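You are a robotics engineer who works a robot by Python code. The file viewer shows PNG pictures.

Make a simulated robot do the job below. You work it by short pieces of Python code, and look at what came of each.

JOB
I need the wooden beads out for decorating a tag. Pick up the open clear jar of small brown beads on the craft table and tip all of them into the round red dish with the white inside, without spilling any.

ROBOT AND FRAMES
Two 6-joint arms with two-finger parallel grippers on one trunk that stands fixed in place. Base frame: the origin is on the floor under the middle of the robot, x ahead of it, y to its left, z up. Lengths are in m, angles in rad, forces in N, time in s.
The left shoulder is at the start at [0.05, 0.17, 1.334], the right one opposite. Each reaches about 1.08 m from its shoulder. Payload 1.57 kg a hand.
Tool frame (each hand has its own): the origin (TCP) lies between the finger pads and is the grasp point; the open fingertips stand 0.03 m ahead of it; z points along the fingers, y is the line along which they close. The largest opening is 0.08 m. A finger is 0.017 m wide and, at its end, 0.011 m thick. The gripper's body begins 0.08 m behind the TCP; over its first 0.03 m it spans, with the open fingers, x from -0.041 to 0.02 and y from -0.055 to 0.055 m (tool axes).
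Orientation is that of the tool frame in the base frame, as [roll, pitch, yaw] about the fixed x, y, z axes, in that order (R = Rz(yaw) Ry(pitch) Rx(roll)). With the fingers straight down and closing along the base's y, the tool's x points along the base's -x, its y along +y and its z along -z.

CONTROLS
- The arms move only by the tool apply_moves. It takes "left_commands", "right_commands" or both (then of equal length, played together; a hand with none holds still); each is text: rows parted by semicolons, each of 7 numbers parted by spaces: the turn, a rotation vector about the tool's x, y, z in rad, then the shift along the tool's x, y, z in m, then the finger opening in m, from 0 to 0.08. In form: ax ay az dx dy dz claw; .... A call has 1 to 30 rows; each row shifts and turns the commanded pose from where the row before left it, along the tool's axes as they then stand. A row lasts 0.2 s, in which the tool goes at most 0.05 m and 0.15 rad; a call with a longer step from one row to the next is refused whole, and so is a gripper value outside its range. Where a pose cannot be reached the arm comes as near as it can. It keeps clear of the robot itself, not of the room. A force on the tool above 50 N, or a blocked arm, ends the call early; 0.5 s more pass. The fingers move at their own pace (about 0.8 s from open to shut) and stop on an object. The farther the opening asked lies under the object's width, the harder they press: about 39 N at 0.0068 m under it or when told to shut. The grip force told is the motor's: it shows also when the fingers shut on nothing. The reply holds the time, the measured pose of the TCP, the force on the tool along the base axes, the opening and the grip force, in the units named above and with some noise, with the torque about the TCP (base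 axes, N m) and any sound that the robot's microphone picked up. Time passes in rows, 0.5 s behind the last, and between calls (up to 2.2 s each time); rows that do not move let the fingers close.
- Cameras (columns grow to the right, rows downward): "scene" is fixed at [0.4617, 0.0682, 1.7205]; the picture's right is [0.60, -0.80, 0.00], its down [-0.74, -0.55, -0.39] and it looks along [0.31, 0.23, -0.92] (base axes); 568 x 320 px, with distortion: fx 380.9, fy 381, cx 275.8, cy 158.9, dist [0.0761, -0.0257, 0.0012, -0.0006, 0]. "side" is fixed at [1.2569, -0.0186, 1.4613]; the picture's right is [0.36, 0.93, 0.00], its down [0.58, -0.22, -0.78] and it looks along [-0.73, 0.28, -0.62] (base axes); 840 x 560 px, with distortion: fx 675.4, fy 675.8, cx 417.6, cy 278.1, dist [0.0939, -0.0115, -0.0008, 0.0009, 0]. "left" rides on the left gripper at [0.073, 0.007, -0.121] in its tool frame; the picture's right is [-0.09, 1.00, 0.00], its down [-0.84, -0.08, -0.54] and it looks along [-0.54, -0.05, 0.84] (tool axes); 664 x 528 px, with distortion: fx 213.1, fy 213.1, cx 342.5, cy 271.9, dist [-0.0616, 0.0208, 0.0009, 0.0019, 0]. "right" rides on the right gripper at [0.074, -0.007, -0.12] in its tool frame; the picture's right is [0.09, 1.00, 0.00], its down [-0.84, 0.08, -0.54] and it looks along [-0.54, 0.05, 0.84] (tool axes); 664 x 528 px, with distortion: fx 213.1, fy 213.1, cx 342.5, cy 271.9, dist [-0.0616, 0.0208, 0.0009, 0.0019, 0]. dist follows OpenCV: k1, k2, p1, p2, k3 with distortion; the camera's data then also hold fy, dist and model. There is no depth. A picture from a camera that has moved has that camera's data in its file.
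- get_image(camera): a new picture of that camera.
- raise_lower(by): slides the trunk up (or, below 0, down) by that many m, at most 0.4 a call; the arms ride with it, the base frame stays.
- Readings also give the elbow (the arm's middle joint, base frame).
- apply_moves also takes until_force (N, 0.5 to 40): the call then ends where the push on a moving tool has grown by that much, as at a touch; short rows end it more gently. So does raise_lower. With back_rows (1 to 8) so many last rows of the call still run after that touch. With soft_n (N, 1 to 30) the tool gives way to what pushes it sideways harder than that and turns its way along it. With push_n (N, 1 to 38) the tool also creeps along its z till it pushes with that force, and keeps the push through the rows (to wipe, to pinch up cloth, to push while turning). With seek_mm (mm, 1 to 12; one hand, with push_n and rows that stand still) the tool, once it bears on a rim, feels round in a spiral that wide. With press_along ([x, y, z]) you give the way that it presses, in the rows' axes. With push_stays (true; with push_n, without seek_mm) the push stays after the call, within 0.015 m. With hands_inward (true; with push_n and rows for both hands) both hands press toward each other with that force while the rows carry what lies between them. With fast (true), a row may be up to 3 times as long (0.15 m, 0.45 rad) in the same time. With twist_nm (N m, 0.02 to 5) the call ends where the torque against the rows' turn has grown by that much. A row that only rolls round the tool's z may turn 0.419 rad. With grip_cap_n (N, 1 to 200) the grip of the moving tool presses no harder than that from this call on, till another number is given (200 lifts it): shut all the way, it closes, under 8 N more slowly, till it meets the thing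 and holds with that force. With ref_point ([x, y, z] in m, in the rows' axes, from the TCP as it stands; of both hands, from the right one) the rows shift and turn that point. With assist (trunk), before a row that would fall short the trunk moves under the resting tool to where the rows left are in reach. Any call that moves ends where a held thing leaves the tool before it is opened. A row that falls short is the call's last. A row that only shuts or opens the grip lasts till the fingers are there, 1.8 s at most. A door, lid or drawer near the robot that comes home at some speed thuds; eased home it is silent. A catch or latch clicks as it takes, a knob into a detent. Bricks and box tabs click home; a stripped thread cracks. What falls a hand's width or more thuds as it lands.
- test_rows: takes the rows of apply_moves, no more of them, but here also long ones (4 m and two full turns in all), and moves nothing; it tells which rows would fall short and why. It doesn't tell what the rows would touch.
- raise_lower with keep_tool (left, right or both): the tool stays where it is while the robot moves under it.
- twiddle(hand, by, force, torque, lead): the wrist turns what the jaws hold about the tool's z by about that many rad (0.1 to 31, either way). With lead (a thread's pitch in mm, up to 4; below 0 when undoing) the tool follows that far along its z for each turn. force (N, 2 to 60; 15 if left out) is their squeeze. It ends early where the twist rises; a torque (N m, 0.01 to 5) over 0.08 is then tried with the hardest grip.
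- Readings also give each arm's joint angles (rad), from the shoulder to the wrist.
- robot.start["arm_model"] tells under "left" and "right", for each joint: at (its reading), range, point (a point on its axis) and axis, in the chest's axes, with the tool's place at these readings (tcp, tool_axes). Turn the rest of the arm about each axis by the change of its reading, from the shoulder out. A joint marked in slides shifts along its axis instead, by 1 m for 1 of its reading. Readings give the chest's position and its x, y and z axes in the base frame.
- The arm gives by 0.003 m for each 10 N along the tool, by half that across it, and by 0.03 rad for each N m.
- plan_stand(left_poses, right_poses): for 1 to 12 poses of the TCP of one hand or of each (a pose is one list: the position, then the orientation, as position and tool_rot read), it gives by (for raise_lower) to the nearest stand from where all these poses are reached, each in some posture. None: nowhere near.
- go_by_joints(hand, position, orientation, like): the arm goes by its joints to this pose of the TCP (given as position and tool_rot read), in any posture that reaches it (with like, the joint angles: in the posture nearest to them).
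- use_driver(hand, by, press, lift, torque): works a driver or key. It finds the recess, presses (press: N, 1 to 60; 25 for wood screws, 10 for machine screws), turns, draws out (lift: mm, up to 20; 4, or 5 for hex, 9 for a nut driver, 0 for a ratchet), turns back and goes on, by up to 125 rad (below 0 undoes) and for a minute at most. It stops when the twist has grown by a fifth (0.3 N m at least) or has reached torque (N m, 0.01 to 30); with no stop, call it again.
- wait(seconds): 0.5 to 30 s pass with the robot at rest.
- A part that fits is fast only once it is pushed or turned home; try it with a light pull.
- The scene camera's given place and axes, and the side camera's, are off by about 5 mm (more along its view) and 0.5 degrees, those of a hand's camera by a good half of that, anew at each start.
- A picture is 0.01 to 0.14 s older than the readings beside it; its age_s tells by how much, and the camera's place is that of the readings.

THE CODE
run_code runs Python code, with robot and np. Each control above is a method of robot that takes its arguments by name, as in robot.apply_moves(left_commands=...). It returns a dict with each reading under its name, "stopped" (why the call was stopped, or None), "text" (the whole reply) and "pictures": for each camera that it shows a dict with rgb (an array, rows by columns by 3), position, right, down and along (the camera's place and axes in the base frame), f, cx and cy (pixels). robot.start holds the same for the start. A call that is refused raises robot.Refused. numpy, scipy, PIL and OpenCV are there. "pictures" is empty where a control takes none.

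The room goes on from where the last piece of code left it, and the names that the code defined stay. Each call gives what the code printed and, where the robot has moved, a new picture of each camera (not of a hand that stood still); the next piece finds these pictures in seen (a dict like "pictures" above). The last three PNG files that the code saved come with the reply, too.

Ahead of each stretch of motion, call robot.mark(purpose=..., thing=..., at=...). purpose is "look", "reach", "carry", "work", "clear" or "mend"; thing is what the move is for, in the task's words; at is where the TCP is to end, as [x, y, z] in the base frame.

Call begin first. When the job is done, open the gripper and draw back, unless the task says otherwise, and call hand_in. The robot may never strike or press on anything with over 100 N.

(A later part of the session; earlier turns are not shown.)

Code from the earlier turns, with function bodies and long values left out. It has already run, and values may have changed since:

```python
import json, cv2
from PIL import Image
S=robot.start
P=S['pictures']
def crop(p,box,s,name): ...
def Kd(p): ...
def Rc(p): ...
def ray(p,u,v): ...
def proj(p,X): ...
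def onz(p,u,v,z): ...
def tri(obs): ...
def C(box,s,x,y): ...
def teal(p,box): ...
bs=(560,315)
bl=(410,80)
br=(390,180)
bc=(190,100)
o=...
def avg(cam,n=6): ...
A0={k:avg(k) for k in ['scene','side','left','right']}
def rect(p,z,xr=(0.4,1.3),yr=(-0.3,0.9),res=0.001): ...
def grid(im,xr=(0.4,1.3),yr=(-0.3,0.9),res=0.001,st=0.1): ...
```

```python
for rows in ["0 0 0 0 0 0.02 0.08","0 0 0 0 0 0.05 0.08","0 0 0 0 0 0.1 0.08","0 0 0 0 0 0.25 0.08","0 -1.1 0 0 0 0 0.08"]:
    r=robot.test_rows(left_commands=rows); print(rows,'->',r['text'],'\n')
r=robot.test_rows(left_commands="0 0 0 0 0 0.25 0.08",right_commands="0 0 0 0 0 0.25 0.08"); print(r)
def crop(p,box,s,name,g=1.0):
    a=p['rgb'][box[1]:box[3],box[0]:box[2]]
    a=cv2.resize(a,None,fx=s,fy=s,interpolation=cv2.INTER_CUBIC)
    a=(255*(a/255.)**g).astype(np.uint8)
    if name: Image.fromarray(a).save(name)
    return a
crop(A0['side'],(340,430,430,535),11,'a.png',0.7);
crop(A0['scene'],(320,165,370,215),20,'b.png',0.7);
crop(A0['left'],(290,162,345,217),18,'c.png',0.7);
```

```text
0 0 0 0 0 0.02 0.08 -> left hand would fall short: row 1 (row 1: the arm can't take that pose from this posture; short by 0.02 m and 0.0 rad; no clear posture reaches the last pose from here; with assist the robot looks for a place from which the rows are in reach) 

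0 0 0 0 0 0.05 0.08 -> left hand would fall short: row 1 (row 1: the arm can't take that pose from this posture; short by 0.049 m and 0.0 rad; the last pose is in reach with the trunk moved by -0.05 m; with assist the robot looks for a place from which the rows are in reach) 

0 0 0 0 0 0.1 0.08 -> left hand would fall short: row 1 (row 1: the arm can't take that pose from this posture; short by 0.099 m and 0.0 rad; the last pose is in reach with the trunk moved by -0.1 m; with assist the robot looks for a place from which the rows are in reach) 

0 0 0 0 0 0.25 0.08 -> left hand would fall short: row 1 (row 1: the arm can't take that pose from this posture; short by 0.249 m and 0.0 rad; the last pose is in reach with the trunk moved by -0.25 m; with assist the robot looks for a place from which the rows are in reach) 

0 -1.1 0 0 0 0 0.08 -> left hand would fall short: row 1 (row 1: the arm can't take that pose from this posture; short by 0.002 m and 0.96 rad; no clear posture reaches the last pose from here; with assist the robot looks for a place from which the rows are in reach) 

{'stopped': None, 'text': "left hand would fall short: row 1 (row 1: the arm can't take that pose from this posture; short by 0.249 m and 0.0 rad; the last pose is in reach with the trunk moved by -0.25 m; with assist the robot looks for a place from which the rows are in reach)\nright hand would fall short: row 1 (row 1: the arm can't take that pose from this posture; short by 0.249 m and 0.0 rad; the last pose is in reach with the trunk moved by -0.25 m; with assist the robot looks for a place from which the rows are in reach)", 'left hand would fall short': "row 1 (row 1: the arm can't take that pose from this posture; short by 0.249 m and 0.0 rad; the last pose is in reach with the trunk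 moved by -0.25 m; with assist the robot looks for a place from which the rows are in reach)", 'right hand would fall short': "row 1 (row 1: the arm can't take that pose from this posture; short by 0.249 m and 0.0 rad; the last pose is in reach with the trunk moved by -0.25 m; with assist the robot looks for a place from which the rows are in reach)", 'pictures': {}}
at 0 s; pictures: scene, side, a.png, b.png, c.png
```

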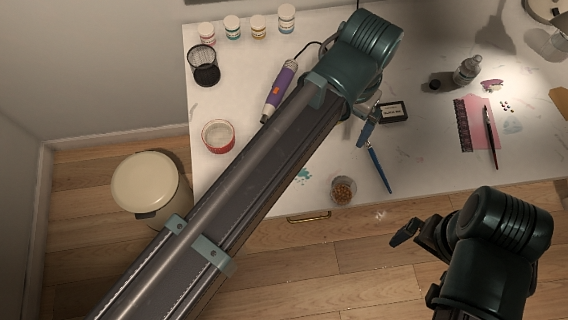

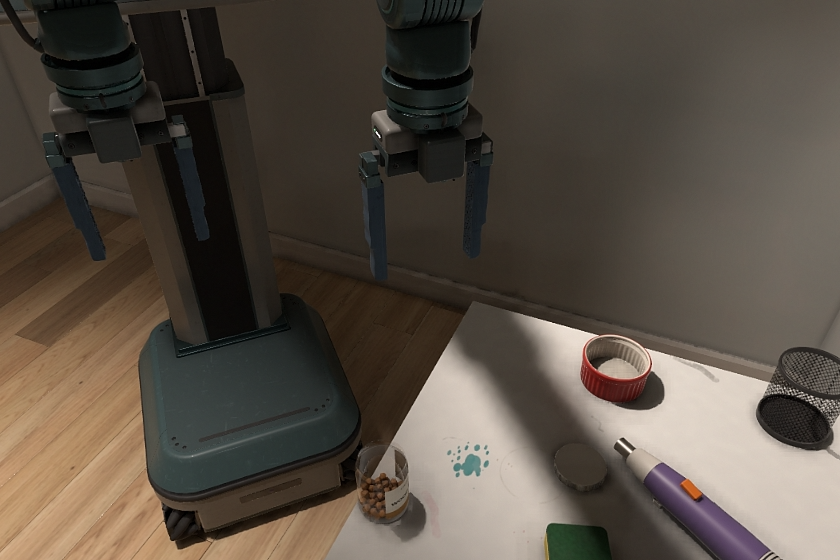

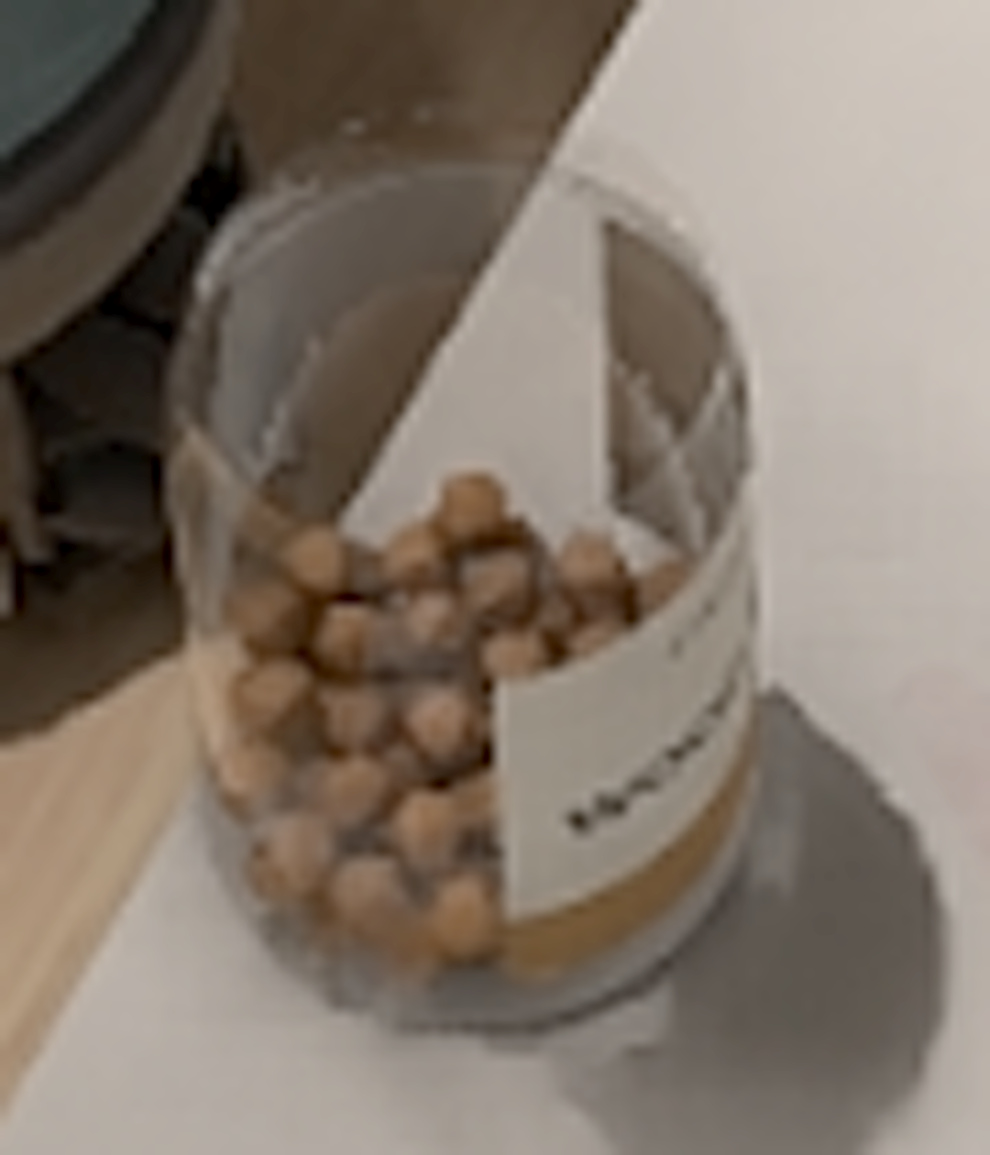

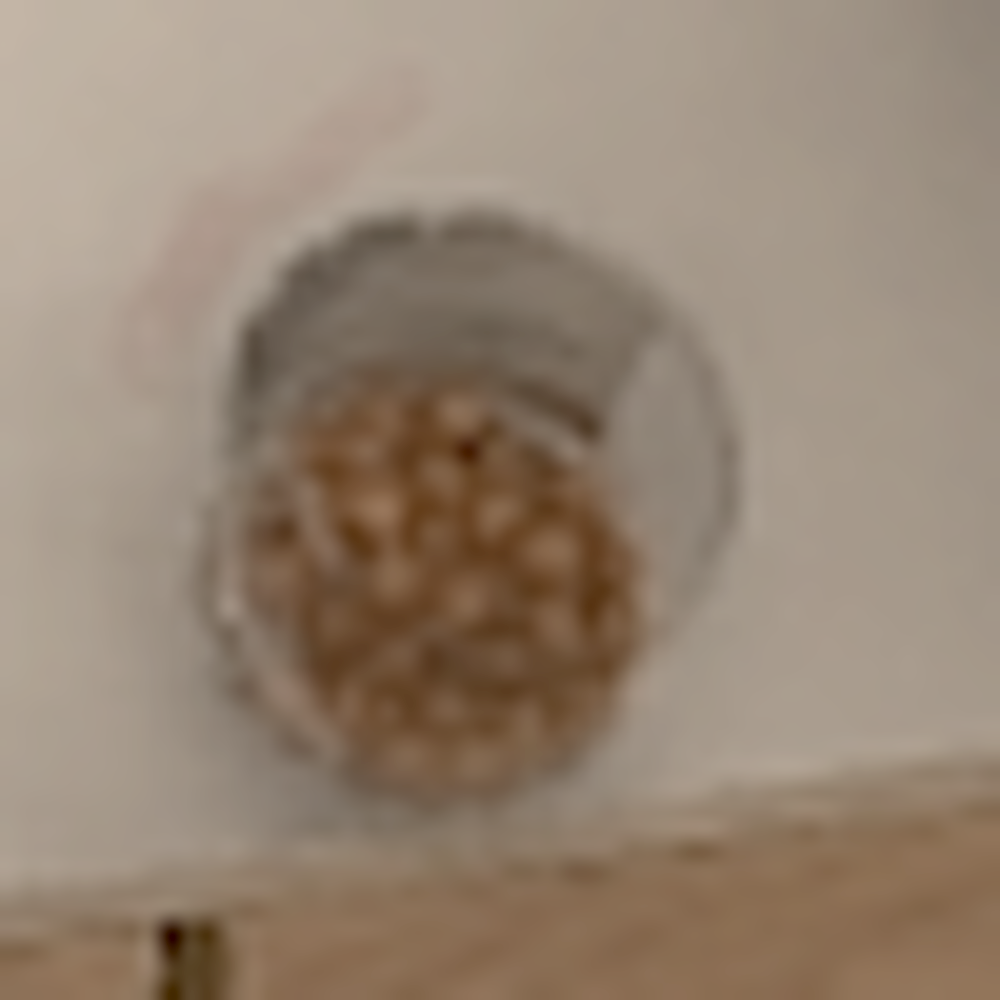

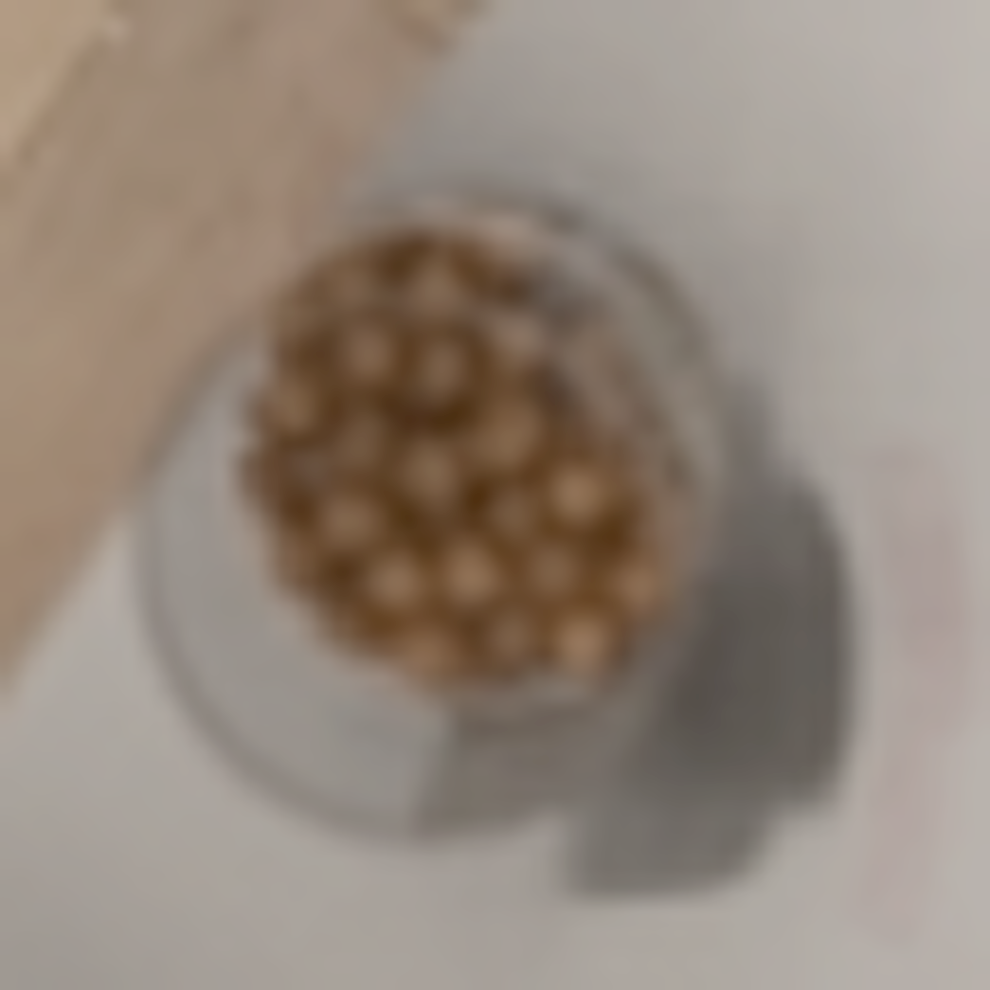

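```python
from scipy.spatial.transform import Rotation as Rot
from scipy.optimize import least_squares
A0={k:avg(k,12) for k in ['scene','side','left','right']}
xr=(0.46,1.06);yr=(-0.02,0.68);res=0.001
ims=[grid(rect(A0[k],0.752,xr,yr,res),xr,yr,res) for k in ['scene','left','side','right']]
Image.fromarray(np.vstack([np.hstack(ims[:2]),np.hstack(ims[2:])])).save('a.png')
a=crop(A0['side'],(345,432,420,532),12,None).astype(np.float32)
g=np.log(a.mean(2)+5); h=g-cv2.GaussianBlur(g,(0,0),25)
Image.fromarray(np.clip(128+h*900,0,255).astype(np.uint8)).save('b.png')
crop(A0['side'],(30,120,510,300),3,'c.png',0.6);
```

```text
at 0 s; pictures: a.png, b.png, c.png
```

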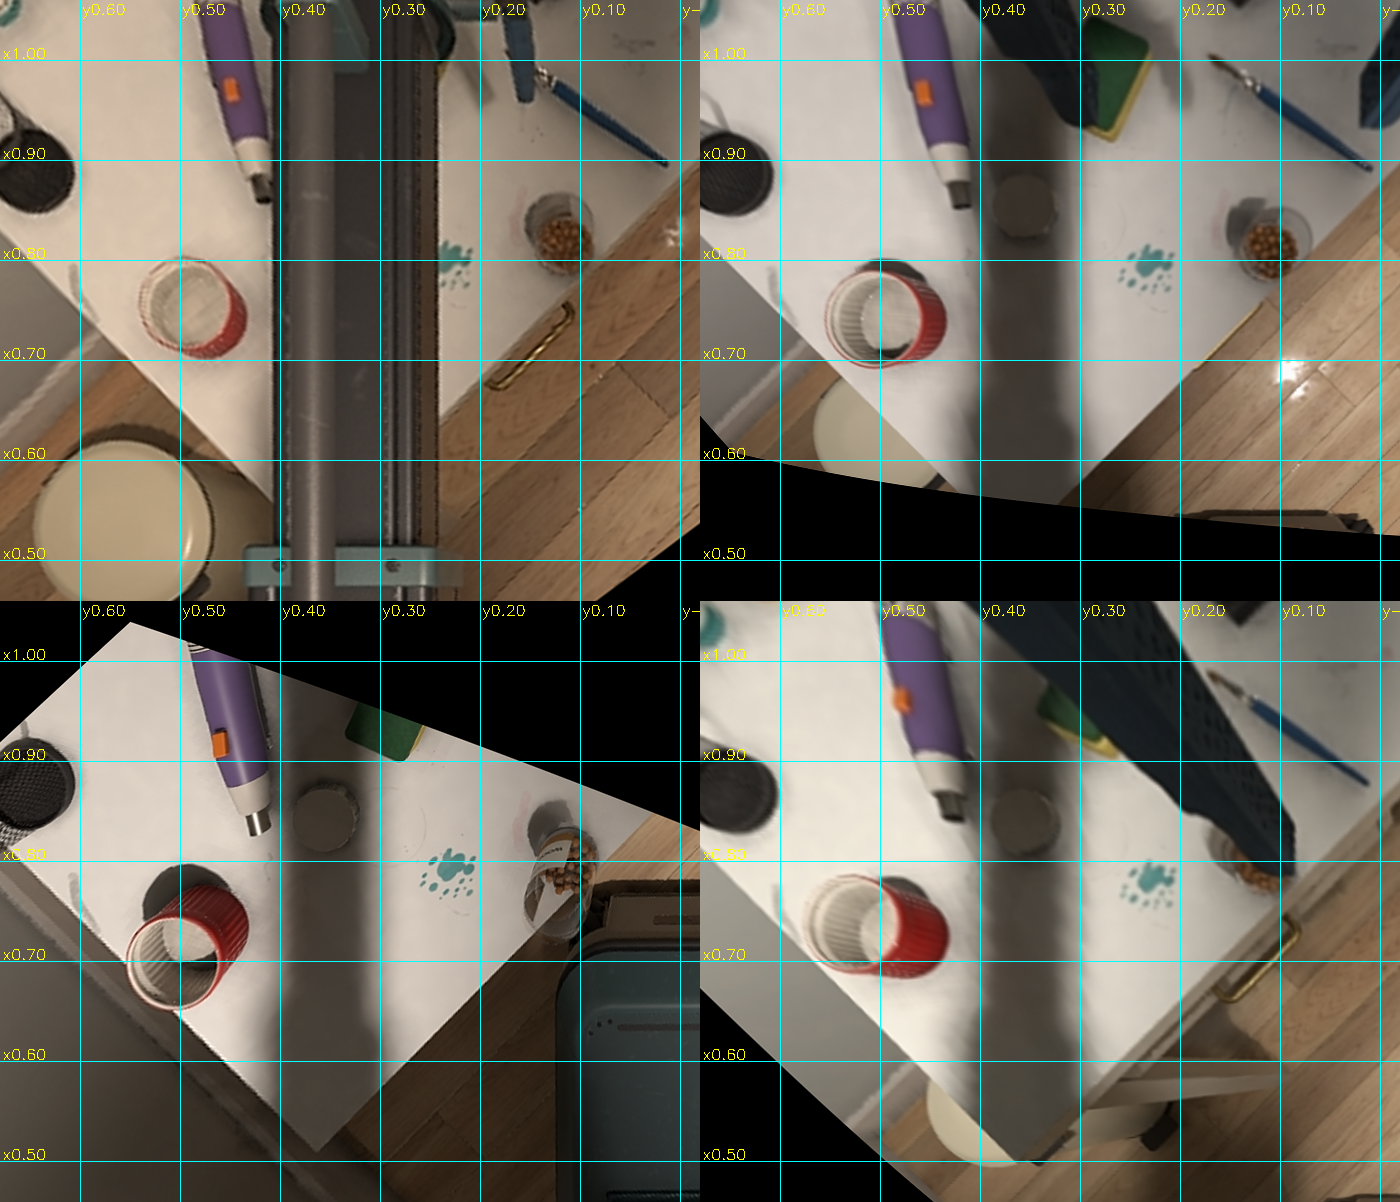

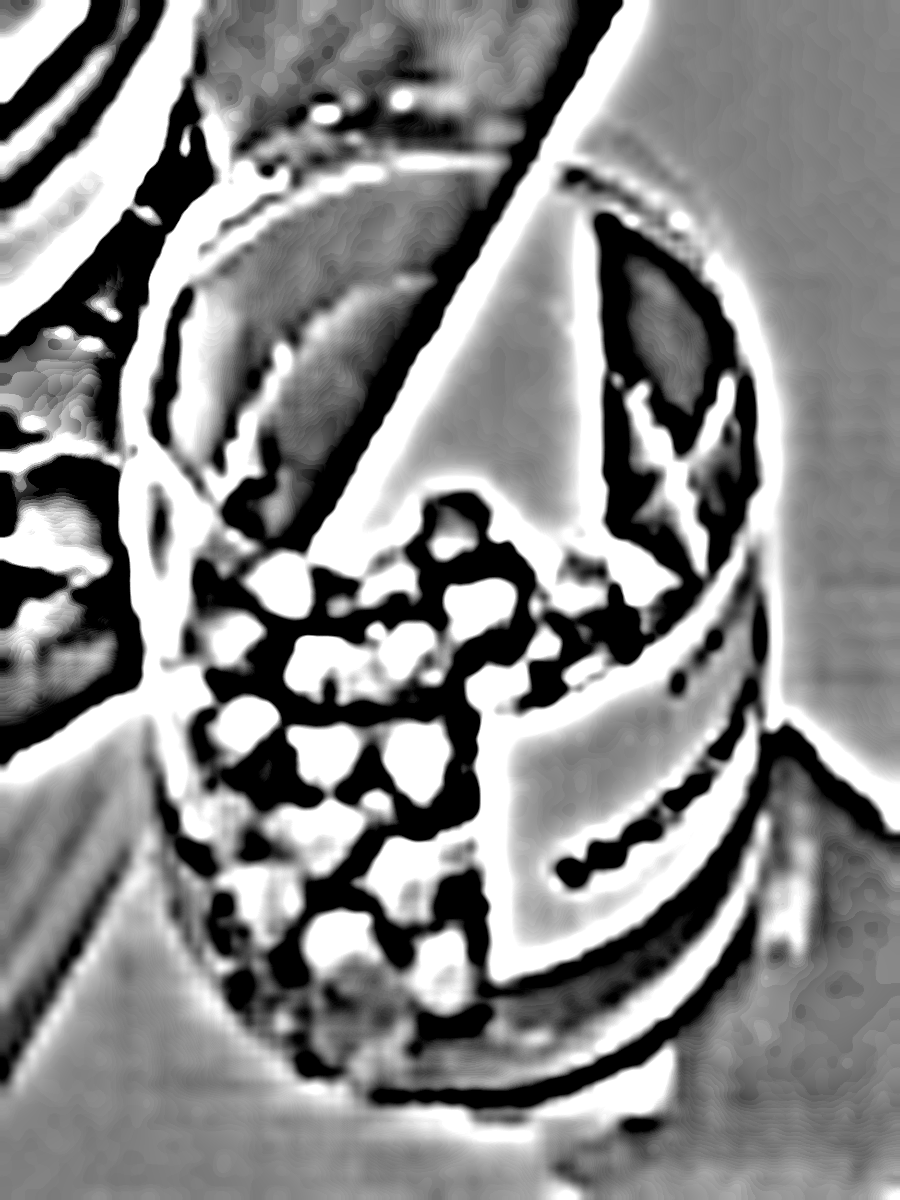

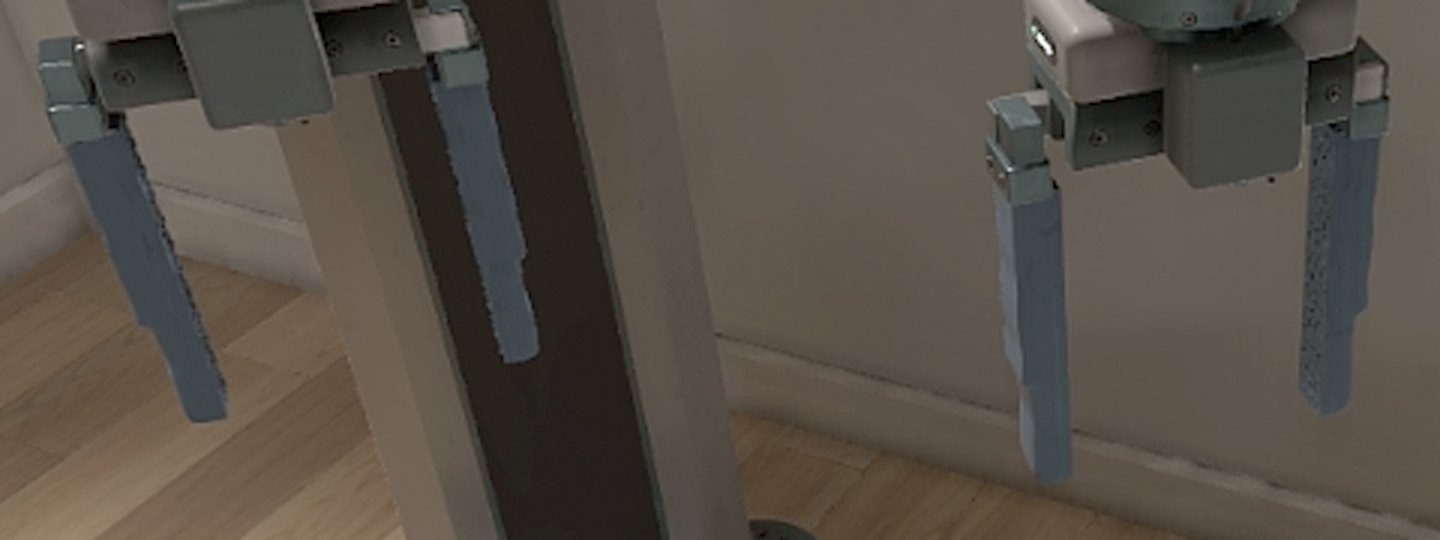

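```python
def hp(im,s=8):
    g=np.log(im.astype(np.float32)+8); return cv2.GaussianBlur(g,(0,0),2)-cv2.GaussianBlur(g,(0,0),s*2)
def match(pa,pb,x,y,hx,hy,z=0.752,sr=0.022,res=0.0005):
    m=0.03
    xr=(x-hx-m,x+hx+m);yr=(y-hy-m,y+hy+m)
    a=hp(rect(pa,z,xr,yr,res));b=hp(rect(pb,z,xr,yr,res)); n=int(m/res); k=int(sr/res)
    t=a[n:-n,n:-n]; r=cv2.matchTemplate(b[n-k:-(n-k),n-k:-(n-k)],t,cv2.TM_CCOEFF_NORMED)
    i,j=np.unravel_index(r.argmax(),r.shape)
    return np.array([x-(i-k)*res,y-(j-k)*res,z]),r.max()
feat={}
for name,ref,x,y,hx,hy,cams in [('stain','side',0.788,0.217,0.028,0.015,['scene','left','right']),('smear','side',0.775,0.605,0.018,0.010,['scene','left','right']),('scr','left',1.01,0.045,0.018,0.02,['scene','right'])]:
    feat[name]={ref:proj(A0[ref],[x,y,0.752])[0]}
    for c in cams:
        X,s=match(A0[ref],A0[c],x,y,hx,hy); print(name,c,X,round(float(s),2))
        if s>0.6: feat[name][c]=proj(A0[c],X)[0]
# table edges
def edgepts(p,a,b,n,z=0.752,w=0.016):
    a=np.array(a);b=np.array(b); d=(b-a)/np.linalg.norm(b-a); nn=np.array([-d[1],d[0]]); out=[]
    for t in np.linspace(0,1,n):
        c=a+(b-a)*t; ss=np.arange(-w,w,0.00025); prof=0
        for l in np.linspace(-0.006,0.006,9):
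            pts=np.c_[c+l*d+ss[:,None]*nn,np.full(len(ss),z)]; uv=proj(p,pts).astype(np.float32)
            prof=prof+cv2.remap(p['rgb'].astype(np.float32),uv[None,:,0],uv[None,:,1],cv2.INTER_CUBIC)[0][:,2]
        g=np.gradient(cv2.GaussianBlur(prof[None],(0,0),3)[0]); i=np.argmax(g)
        out.append(np.r_[c+ss[i]*nn,z])
    return np.array(out)
E={'f':{}, 'l':{}}
E['f']['side']=edgepts(A0['side'],(0.60,0.285),(0.70,0.185),4)
E['f']['left']=edgepts(A0['left'],(0.60,0.285),(0.68,0.205),3)
E['f']['scene']=edgepts(A0['scene'],(0.66,0.225),(0.75,0.14),3)
E['f']['right']=edgepts(A0['right'],(0.60,0.275),(0.72,0.155),4)
for c in A0: E['l'][c]=edgepts(A0[c],(0.64,0.492),(0.60,0.452),3)
for e in E:
    for c in E[e]: print(e,c,(E[e][c][:,0]+(1 if e=='f' else -1)*E[e][c][:,1]))
print(proj(A0['side'],[[0.7941,0.1702-0.045,1.0828],[0.7941,0.1702+0.045,1.0828],[0.672,-0.0629-0.045,1.0821],[0.672,-0.0629+0.045,1.0821]])*3-np.array([30,120])*3+1.5)
```

```text
stain scene [0.795 0.22  0.752] 0.88
stain left [0.7905 0.219  0.752 ] 0.95
stain right [0.776 0.217 0.752] 0.92
smear scene [0.7835 0.6055 0.752 ] 0.98
smear left [0.78   0.6065 0.752 ] 0.99
smear right [0.7635 0.602  0.752 ] 0.97
scr scene [1.015 0.048 0.752] 0.86
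scr right [0.9935 0.0445 0.752 ] 0.88
f side [0.8733 0.8733 0.8737 0.874 ]
f left [0.8786 0.8783 0.8786]
f scene [0.8832 0.8748 0.884 ]
f right [0.8616 0.8619 0.8616 0.8616]
l scene [0.1505 0.1498 0.1501]
l side [0.1434 0.1434 0.1438]
l left [0.1459 0.1462 0.1459]
l right [0.1339 0.1339 0.1335]
[[1060.7823  461.4172]
 [1331.3832  398.3706]
 [ 218.4966  401.6431]
 [ 521.6139  343.5317]]
at 0 s; pictures: none, as the robot has not moved
```

```python
def adj(p,d):
    q=dict(p); R=Rot.from_rotvec(d[3:6]).as_matrix()@Rc(p)
    q['position']=p['position']+d[:3]; q['right'],q['down'],q['along']=R.T; return q
def circ(c,r,n=90,ax=(0,0,1)):
    ax=np.array(ax,float); u=np.cross(ax,[0.3,0.5,0.1]);u/=np.linalg.norm(u);v=np.cross(ax,u)
    t=np.linspace(0,2*np.pi,n); return np.array(c)+r*(np.cos(t)[:,None]*u+np.sin(t)[:,None]*v)
# red/white boundary on dish rim
rim={'side':[C(bs,8,*q) for q in [(198,290),(225,222),(300,172),(400,160),(520,183),(620,235),(695,310),(724,390),(700,452),(630,497),(520,513),(400,492),(290,435),(220,360)]],
 'left':[C(bl,7,*q) for q in [(543,410),(575,315),(650,230),(720,185),(800,167),(875,200),(908,280),(880,385),(815,480),(735,550),(660,572),(590,545),(552,480)]],
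 'scene':[C(bc,6,*q) for q in [(73,205),(95,150),(165,118),(235,140),(260,195),(235,255),(165,287),(100,260)]]}
cams=['scene','side','left','right']
sig={'scene':(0.005,0.008),'side':(0.005,0.008),'left':(0.003,0.006),'right':(0.003,0.009)}
Euv={e:{c:proj(A0[c],E[e][c]) for c in E[e]} for e in E}; Euv['f']['scene']=Euv['f']['scene'][[0,2]]
tips=np.array([[0.7941,0.1702-0.045,1.0828],[0.7941,0.1702+0.045,1.0828],[0.672,-0.0629-0.045,1.0821],[0.672,-0.0629+0.045,1.0821]])
tipuv=np.array([C((30,120),3,*q) for q in [(1048,466),(1325,402),(202,408),(518,351)]])
def resid(x):
    Q={c:adj(A0[c],x[6*i:6*i+6]) for i,c in enumerate(cams)}; z=x[24]; r=[]
    for i,c in enumerate(cams): r+=list(x[6*i:6*i+3]/sig[c][0])+list(x[6*i+3:6*i+6]/sig[c][1])
    for f in feat.values():
        X=np.array([onz(Q[c],*uv,z) for c,uv in f.items()]); r+=list(((X-X.mean(0))[:,:2]/0.001).ravel())
    for j,e in enumerate('fl'):
        a,b=x[25+2*j:27+2*j]
        for c in Euv[e]:
            for uv in Euv[e][c]:
                X=onz(Q[c],*uv,z); r.append((X[0]*np.cos(a)+X[1]*np.sin(a)-b)/0.0015)
    for c in rim:
        for uv in rim[c]:
            X=onz(Q[c],*uv,x[31]); r.append((np.linalg.norm(X[:2]-x[29:31])-x[32])/0.001)
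    r+=list(((proj(Q['side'],tips)-tipuv)/2.5).ravel())
    return np.array(r)
x0=np.r_[np.zeros(24),0.752,np.pi/4,0.62,-np.pi/4,0.1,0.735,0.477,0.797,0.043]
s=least_squares(resid,x0); x=s.x; cov=np.linalg.inv(s.jac.T@s.jac)
print(s.cost,len(s.fun)); print(x[:24].reshape(4,6)); print(x[24:]); print(np.sqrt(np.diag(cov))[24:])
DC={c:x[6*i:6*i+6] for i,c in enumerate(cams)}; Q0={c:adj(A0[c],DC[c]) for c in cams}
ZT=x[24]; DISH=x[29:32].copy(); RD=x[32]
# jar shoulder ring
ring={'side':[C((340,430),11,*q) for q in [(170,410),(205,280),(300,205),(450,165),(580,180),(690,250),(745,370)]],
'left':[C((290,162),18,*q) for q in [(140,540),(175,400),(165,680),(260,790),(410,838),(540,805)]],
'scene':[C((320,165),20,*q) for q in [(230,400),(290,265),(450,208),(640,295),(738,450),(705,590)]]}
def r2(y): return [np.linalg.norm(onz(Q0[c],*uv,y[2])[:2]-y[:2])-y[3] for c in ring for uv in ring[c]]
s2=least_squares(r2,[0.805,0.113,0.81,0.03]); print(s2.x,s2.fun)
JAR=s2.x[:2].copy(); RJ=s2.x[3]
def overlay(p,box,s,curves,name,g=0.7):
    a=crop(p,box,s,None,g).copy()
    for X,col in curves:
        uv=(proj(p,X)-box[:2]+0.5)*s
        for q in uv: cv2.circle(a,(int(q[0]),int(q[1])),1,col,-1)
    if name: Image.fromarray(a).save(name)
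    return a
cv=[(circ([*JAR,ZT],RJ),(0,255,0)),(circ([*JAR,s2.x[2]],RJ),(255,0,0)),(circ([*JAR,s2.x[2]+0.012],RJ-0.002),(0,255,255))]
overlay(Q0['side'],(340,430,430,535),11,cv,'a.png')
cv=[(circ(DISH,RD),(0,255,0)),(circ([*DISH[:2],ZT],RD),(0,255,255)),(circ([*DISH[:2],ZT+0.005],RD-0.006),(0,0,255))]
overlay(Q0['side'],(570,325,670,415),10,cv,'b.png');
```

```text
15.374984878088908 114
[[-0.0034 -0.002   0.0028  0.0013  0.0057 -0.001 ]
 [-0.0018  0.0019 -0.0007 -0.0018  0.0011 -0.0036]
 [-0.0018  0.0006 -0.0002 -0.0005  0.004   0.0016]
 [ 0.0037  0.0022  0.      0.0005 -0.0102 -0.0044]]
[ 0.7521  0.7838  0.6189 -0.7884  0.0979  0.7348  0.4745  0.7988  0.0422]
[0.0036 0.0076 0.0032 0.0188 0.0148 0.0026 0.0032 0.0033 0.0003]
[0.8016 0.1147 0.8149 0.0313] [-0.0003  0.0015  0.0007 -0.0005 -0.0009 -0.0017 -0.0028 -0.0003 -0.0013
  0.0014  0.0014 -0.0002 -0.0024  0.0014  0.0035  0.0025 -0.0012 -0.0001
 -0.0007]
at 0 s; pictures: a.png, b.png
```

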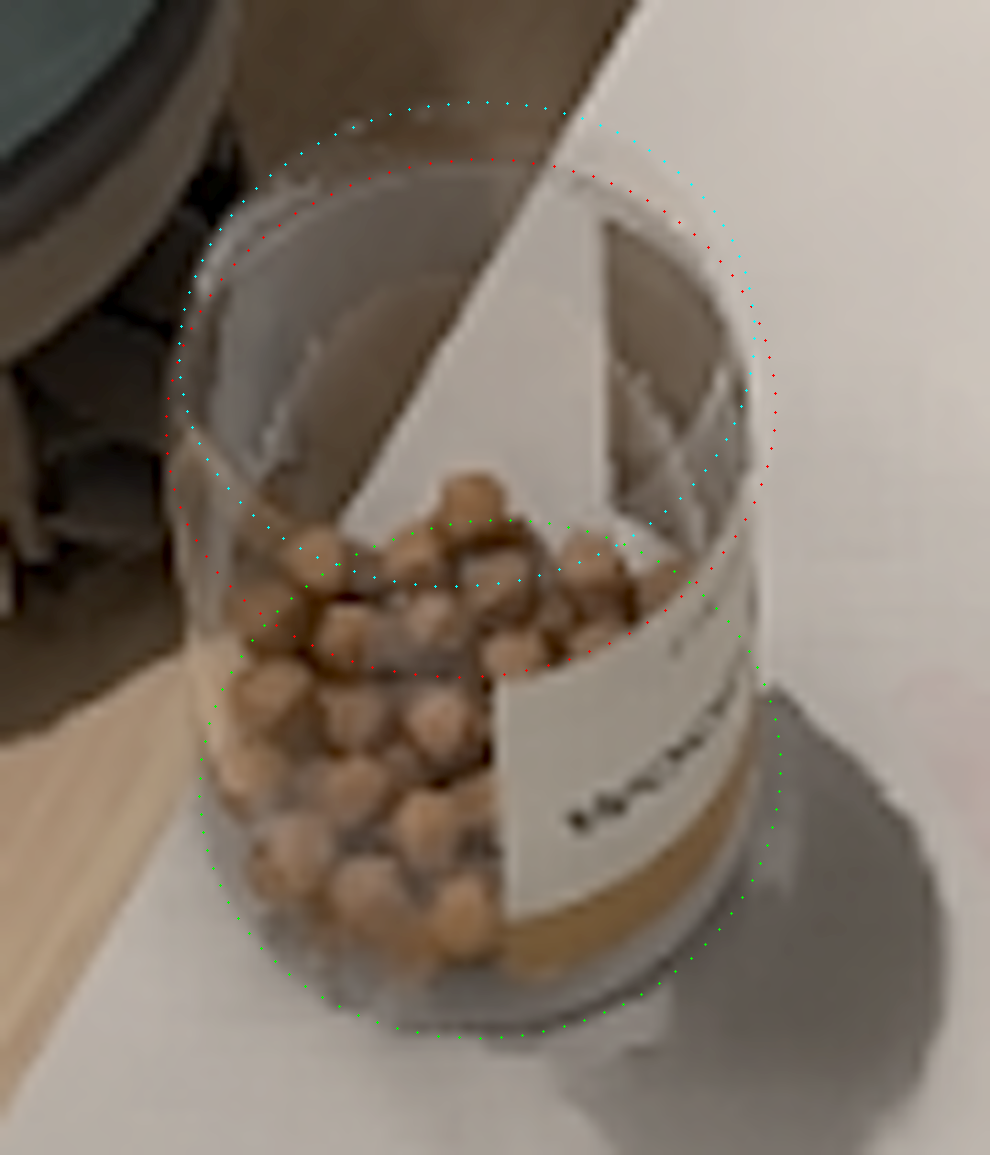

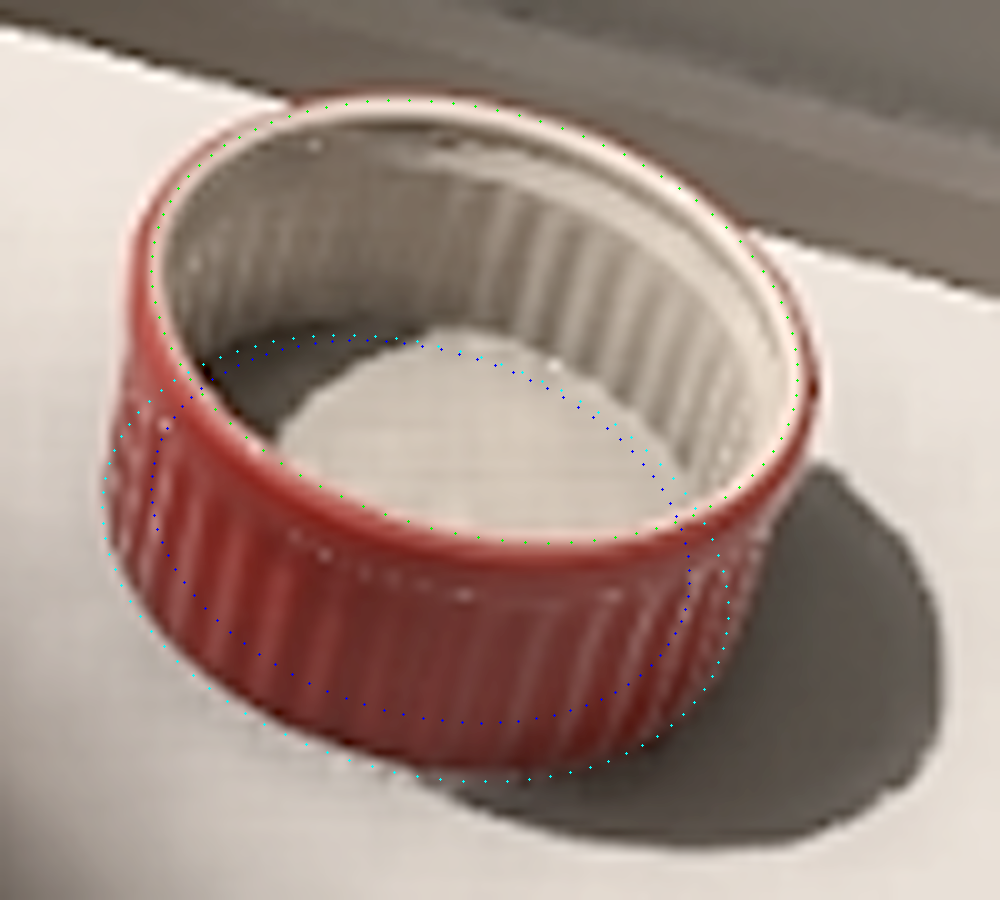

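```python
JAR=np.array([0.802,0.113]); RJ=0.030; HJ=0.076
SH=np.array([0.0509,0.1694]); LT=0.22
def Rz(a): return Rot.from_euler('z',a).as_matrix()
def Ry(a): return Rot.from_euler('y',a).as_matrix()
def Rtool(yaw,phi,roll=0): return Rz(yaw)@Ry(np.pi/2+phi)@Rz(roll)
def pose(r): return np.array(r['left_position']),Rot.from_euler('xyz',r['left_tool_rot']).as_matrix()
def rows_of(p0,R0,poses,claw):
    out=[]
    for i,(p,R) in enumerate(poses):
        w=Rot.from_matrix(R0.T@R).as_rotvec(); d=R0.T@(p-p0); c=claw[i] if hasattr(claw,'__len__') else claw
        out.append(' '.join('%.5f'%v for v in [*w,*d,c])); p0,R0=p,R
    return '; '.join(out)
def ease(n): return 0.5-0.5*np.cos(np.pi*np.arange(1,n+1)/n)
def yaw_of(p): return np.arctan2(p[1]-SH[1],p[0]-SH[0])
p0,R0=pose(S); HW=(p0-LT*R0[:,2])[2]; print(HW,Rtool(0,np.pi/2),R0)
PHI0=np.radians(20)
ps=[]
for t in ease(14):
    xy=p0[:2]+(JAR-p0[:2])*t; ph=np.pi/2+(PHI0-np.pi/2)*t
    ps.append((np.r_[xy,HW-LT*np.sin(ph)],Rtool(yaw_of(xy),ph)))
rows1=rows_of(p0,R0,ps,0.08); print(rows1.replace('; ','\n'))
print(robot.test_rows(left_commands=rows1)['text'])
G=np.r_[JAR,ZT+0.028]; RG=Rtool(yaw_of(JAR),PHI0)
print(robot.plan_stand(left_poses=[[*G,*Rot.from_matrix(RG).as_euler('xyz')]])['text'])
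cam=G+RG@[0.073,0.007,-0.121]; print('cam',cam,'edge dist',0.6189-cam[0]*np.cos(0.7838)-cam[1]*np.sin(0.7838))
# drawer handle
for a,b in [((68,168),(835,697)),((262,20),(600,735))]:
    X,e=tri([(Q0['right'],*C(br,5,*a)),(Q0['scene'],*C(bc,6,*b))]); print(X,e,0.6189-X[0]*np.cos(0.7838)-X[1]*np.sin(0.7838))
```

```text
1.3327995213640145 [[-1.  0.  0.]
 [ 0.  1.  0.]
 [-0.  0. -1.]] [[-1.     -0.0016 -0.002 ]
 [-0.0016  1.     -0.0006]
 [ 0.002  -0.0006 -1.    ]]
-0.00058 -0.01732 0.00149 -0.00010 -0.00072 -0.00003 0.08000
0.00011 -0.04518 0.00284 -0.00030 -0.00212 -0.00037 0.08000
0.00044 -0.07278 0.00456 -0.00057 -0.00341 -0.00152 0.08000
0.00110 -0.09673 0.00598 -0.00116 -0.00452 -0.00372 0.08000
0.00206 -0.11582 0.00696 -0.00245 -0.00541 -0.00685 0.08000
0.00322 -0.12911 0.00741 -0.00474 -0.00603 -0.01033 0.08000
0.00438 -0.13593 0.00726 -0.00800 -0.00634 -0.01324 0.08000
0.00531 -0.13593 0.00658 -0.01167 -0.00633 -0.01473 0.08000
0.00581 -0.12911 0.00551 -0.01480 -0.00600 -0.01435 0.08000
0.00576 -0.11582 0.00426 -0.01639 -0.00537 -0.01231 0.08000
0.00514 -0.09673 0.00302 -0.01585 -0.00448 -0.00929 0.08000
0.00404 -0.07278 0.00193 -0.01312 -0.00337 -0.00608 0.08000
0.00257 -0.04518 0.00105 -0.00862 -0.00209 -0.00326 0.08000
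0.00088 -0.01532 0.00033 -0.00300 -0.00071 -0.00098 0.08000
every row is in reach
by: None
cam [0.6642 0.1304 0.7529] edge dist 0.05642538026187047
[0.7646 0.1121 0.6654] [array([ 0.2, -0.9]), array([ 0.5, -0.7])] -0.001716360206018036
[0.6803 0.1894 0.6725] [array([ 0. , -0.2]), array([ 0.1, -0.2])] 0.003388894555001548
at 0 s; pictures: scene, side
```

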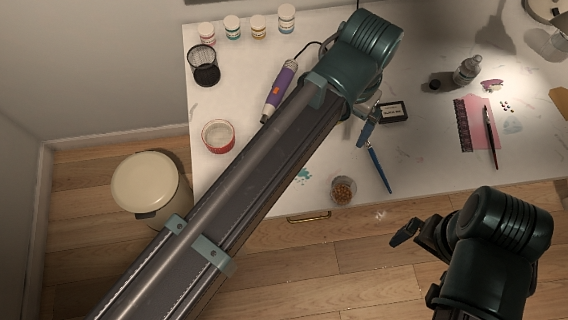

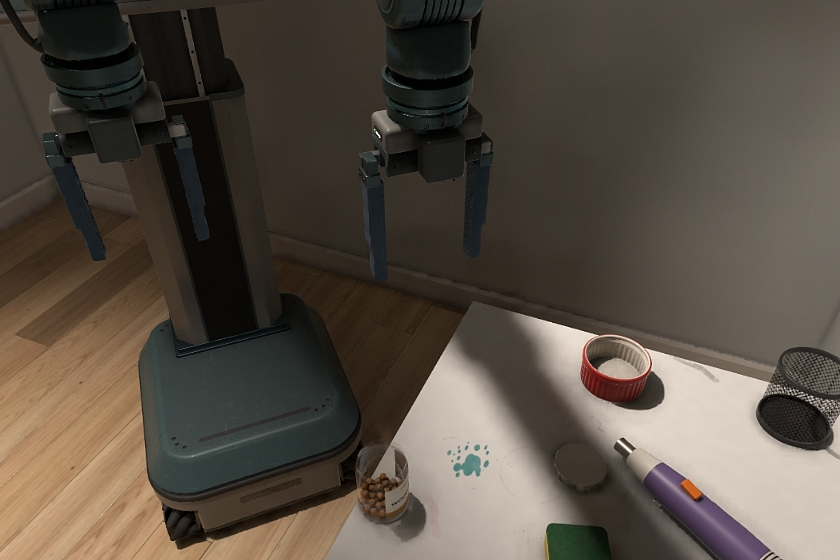

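```python
for dz in [-0.4,-0.45,-0.475,-0.5]:
    print(dz,robot.plan_stand(left_poses=[[*JAR,ps[-1][0][2]+dz,*Rot.from_matrix(RG).as_euler('xyz')]])['text'])
def boxpts(x,y,z,st=0.003):
    g=[np.linspace(a,b,max(2,int((b-a)/st)+1)) for a,b in (x,y,z)]
    return np.stack(np.meshgrid(*g),-1).reshape(-1,3)
def grip_pts(w):
    L=[]
    for s in (1,-1):
        for b in (boxpts((-.0085,.0085),(w/2,w/2+.012),(0,.03)),boxpts((-.0095,.0095),(w/2,w/2+.017),(-.08,0))): L.append(b*[1,s,1])
    L.append(boxpts((-.041,.02),(-.055,.055),(-.125,-.08),0.008))
    return np.vstack(L)
def jar_pts(b,a):
    return np.vstack([circ(b+a*h,RJ if h<0.067 else RJ-0.002,60,a) for h in np.linspace(0,HJ,27)])
def d_dish(X):
    r=np.linalg.norm(X[:,:2]-DISH[:2],axis=1); dr=np.maximum(np.abs(r-0.042)-0.003,0); dz=np.maximum(X[:,2]-DISH[2],0)
    return np.hypot(dr,dz).min()
RL=0.0255
def lip_of(p,R,b,a):
    A=R@a; m=p+R@(b+a*HJ); dn=np.array([0,0,-1.])+A*A[2]; dn/=np.linalg.norm(dn); return m+RL*dn,A
def pour_pose(th,hw,back,zl,b,a):
    def mk(v):
        return np.r_[v[:2],hw-LT*np.sin(v[2])],Rtool(yaw_of(v[:2]),v[2],v[3])
    def f(v):
        l,A=lip_of(*mk(v),b,a); u=A[:2]/np.linalg.norm(A[:2])
        return np.r_[l-np.r_[DISH[:2]-back*u,DISH[2]+zl],0.1*(np.arccos(A[2])-th)]
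    s=least_squares(f,[0.77,0.42,0.3,-th],xtol=1e-12,ftol=1e-12); return *mk(s.x),s.x,np.abs(s.fun).max()
for ph0,hw in [(20,0.885),(15,0.885)]:
    RG_=Rtool(yaw_of(JAR),np.radians(ph0)); a_t=RG_.T@[0,0,1.]; b_t=RG_.T@np.array([0,0,-0.028])
    GP=grip_pts(0.06); JP=jar_pts(b_t,a_t); print('ph0',ph0)
    for th in [45,60,70,80,90,100,110,120,130,140,150]:
        for zl in np.arange(-0.015,0.08,0.001):
            p,R,v,e=pour_pose(np.radians(th),hw,0.014,zl,b_t,a_t)
            dj=d_dish(p+JP@R.T); dg=d_dish(p+GP@R.T)
            if min(dj,dg)>0.006: break
        A=R@a_t
        print(th,'zl %.3f'%zl,p,'phi %.1f roll %.0f az %.0f'%(np.degrees(v[2]),np.degrees(v[3]),np.degrees(np.arctan2(A[1],A[0]))),'dj %.3f dg %.3f'%(dj,dg),'low %.3f'%min((p+GP@R.T)[:,2].min(),(p+JP@R.T)[:,2].min()),'%.0e'%e)
```

```text
-0.4 by: -0.4
-0.45 by: None
-0.475 by: None
-0.5 by: -0.5
ph0 20
45 zl 0.062 [0.7746 0.4218 0.8449] phi 10.5 roll -46 az 127 dj 0.017 dg 0.006 low 0.804 4e-13
60 zl 0.050 [0.7755 0.4195 0.8469] phi 10.0 roll -62 az 126 dj 0.023 dg 0.006 low 0.801 6e-14
70 zl 0.041 [0.7756 0.4203 0.8474] phi 9.8 roll -72 az 127 dj 0.023 dg 0.006 low 0.800 5e-14
80 zl 0.033 [0.7754 0.4228 0.8486] phi 9.5 roll -83 az 128 dj 0.023 dg 0.006 low 0.801 6e-14
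90 zl 0.011 [0.7748 0.4271 0.8353] phi 13.0 roll -95 az 130 dj 0.007 dg 0.007 low 0.787 3e-15
100 zl 0.007 [0.7737 0.433  0.8393] phi 12.0 roll -105 az 133 dj 0.007 dg 0.009 low 0.791 1e-14
110 zl 0.003 [0.7716 0.44   0.8422] phi 11.2 roll -116 az 137 dj 0.007 dg 0.011 low 0.792 1e-13
120 zl -0.002 [0.7687 0.4482 0.8429] phi 11.0 roll -128 az 142 dj 0.006 dg 0.013 low 0.791 1e-12
130 zl -0.007 [0.7647 0.4575 0.8422] phi 11.2 roll -140 az 150 dj 0.006 dg 0.014 low 0.790 2e-11
140 zl -0.013 [0.7594 0.4683 0.839 ] phi 12.1 roll -156 az 166 dj 0.006 dg 0.016 low 0.784 1e-08
150 zl -0.015 [0.751  0.4817 0.8396] phi 11.9 roll -180 az -156 dj 0.009 dg 0.028 low 0.784 3e-03
ph0 15
45 zl 0.062 [0.7677 0.4173 0.8449] phi 10.5 roll -46 az 120 dj 0.018 dg 0.006 low 0.804 7e-13
60 zl 0.050 [0.7696 0.4156 0.8469] phi 10.0 roll -61 az 121 dj 0.023 dg 0.007 low 0.801 1e-13
70 zl 0.041 [0.7702 0.4166 0.8474] phi 9.8 roll -72 az 121 dj 0.023 dg 0.007 low 0.800 5e-14
80 zl 0.033 [0.7705 0.4193 0.8486] phi 9.5 roll -82 az 123 dj 0.023 dg 0.006 low 0.801 6e-14
90 zl 0.011 [0.7703 0.4236 0.8353] phi 13.0 roll -94 az 125 dj 0.007 dg 0.008 low 0.787 2e-15
100 zl 0.007 [0.7696 0.4295 0.8393] phi 12.0 roll -104 az 128 dj 0.007 dg 0.010 low 0.791 2e-15
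110 zl 0.003 [0.768  0.4365 0.8422] phi 11.2 roll -114 az 131 dj 0.007 dg 0.011 low 0.792 5e-14
120 zl -0.002 [0.7655 0.4446 0.8429] phi 11.0 roll -125 az 136 dj 0.006 dg 0.012 low 0.791 3e-13
130 zl -0.007 [0.7621 0.4535 0.8422] phi 11.2 roll -137 az 142 dj 0.006 dg 0.013 low 0.790 3e-12
140 zl -0.013 [0.7577 0.4635 0.839 ] phi 12.1 roll -150 az 154 dj 0.006 dg 0.014 low 0.784 8e-11
150 zl -0.015 [0.7508 0.4741 0.8381] phi 12.3 roll -167 az 179 dj 0.008 dg 0.020 low 0.783 6e-11
at 0 s; pictures: scene, side
```

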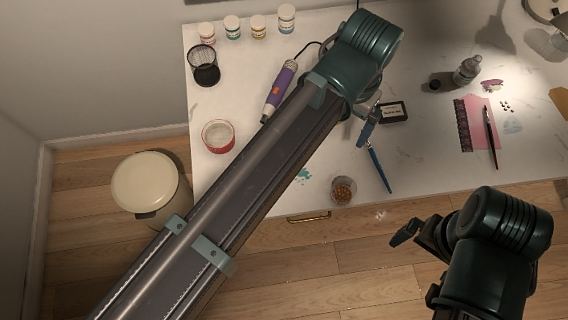

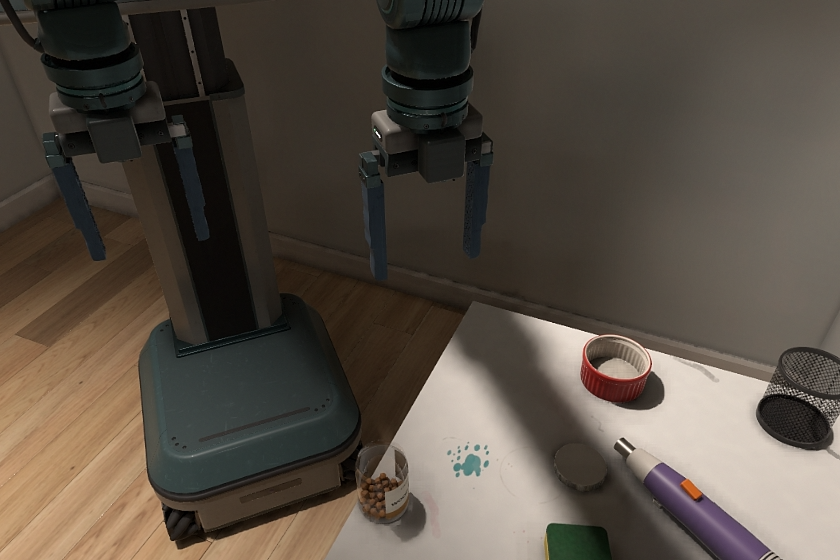

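```python
PHI0=np.radians(15); HG=0.026
ps=[]
for t in ease(15):
    xy=p0[:2]+(JAR-p0[:2])*t; ph=np.pi/2+(PHI0-np.pi/2)*t
    ps.append((np.r_[xy,HW-LT*np.sin(ph)],Rtool(yaw_of(xy),ph)))
rows1=rows_of(p0,R0,ps,0.08)
t=robot.test_rows(left_commands=rows1)['text']; print(t)
assert 'every row' in t
G=np.r_[JAR,ZT+HG]
robot.mark(purpose='reach',thing='open clear jar of small brown beads',at=G.tolist())
r=robot.apply_moves(left_commands=rows1); print(r['text']); print(ps[-1][0],Rot.from_matrix(ps[-1][1].T@pose(r)[1]).as_rotvec())
r1=r
if not r['stopped']:
    r=robot.raise_lower(by=-0.39); print(r['text'])
```

```text
every row is in reach
clock: 4.0
left_position: [0.8008, 0.1126, 1.2747]
left_tool_rot: [3.134, 1.308, 3.061]
left_ft_force: [0.7, 0.4, 0.0]
left_ft_torque: [0.02, 0.0, 0.02]
left_gripper_width: 0.0799
left_gripper_force: 0.1
left_joint angles: [-0.079, 0.0, 0.047, 0.093, -0.021, -0.262, 0.021]
left_elbow: [0.4862, 0.1345, 1.3345]
right_position: [0.6719, -0.0631, 1.1122]
right_tool_rot: [-3.141, -0.001, -3.14]
right_ft_force: [0.3, 0.0, -0.3]
right_ft_torque: [-0.01, 0.01, 0.0]
right_gripper_width: 0.08
right_gripper_force: 0.1
right_joint angles: [-0.173, 0.0, 0.127, 0.103, 0.0, -1.571, 0.173]
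right_elbow: [0.5708, -0.0788, 1.3331]
left joints allow a turn about the tool's z of: [2.967, -2.967]
trunk travel left (down, up): [-0.839, 0.131]
chest position: [0.0025, -0.0005, 1.3324]
chest axes: [[1.0, 0.0, -0.0013], [0.0, 1.0, -0.0001], [0.0013, 0.0001, 1.0]]
[0.802  0.113  1.2759] [-0.0021  0.001   0.0015]
clock: 9.0
left_position: [0.7985, 0.1134, 0.8851]
left_tool_rot: [3.138, 1.31, 3.064]
left_ft_force: [-1.2, 0.2, -0.5]
left_ft_torque: [0.0, 0.02, -0.01]
left_gripper_width: 0.0799
left_gripper_force: 0.1
left_joint angles: [-0.079, 0.0, 0.045, 0.093, -0.016, -0.26, 0.014]
left_elbow: [0.4858, 0.1369, 0.9476]
right_position: [0.6712, -0.0622, 0.7226]
right_tool_rot: [-3.141, -0.001, -3.14]
right_ft_force: [-0.1, 0.7, -0.9]
right_ft_torque: [0.0, -0.02, 0.0]
right_gripper_width: 0.08
right_gripper_force: 0.2
right_joint angles: [-0.171, 0.0, 0.127, 0.103, 0.0, -1.571, 0.171]
right_elbow: [0.5734, -0.0803, 0.9469]
trunk travel left (down, up): [-0.449, 0.521]
chest position: [0.002, 0.0007, 0.9429]
chest axes: [[1.0, 0.0, -0.0013], [0.0, 1.0, -0.0001], [0.0013, 0.0001, 1.0]]
at 9 s; pictures: scene, right, left, side
```

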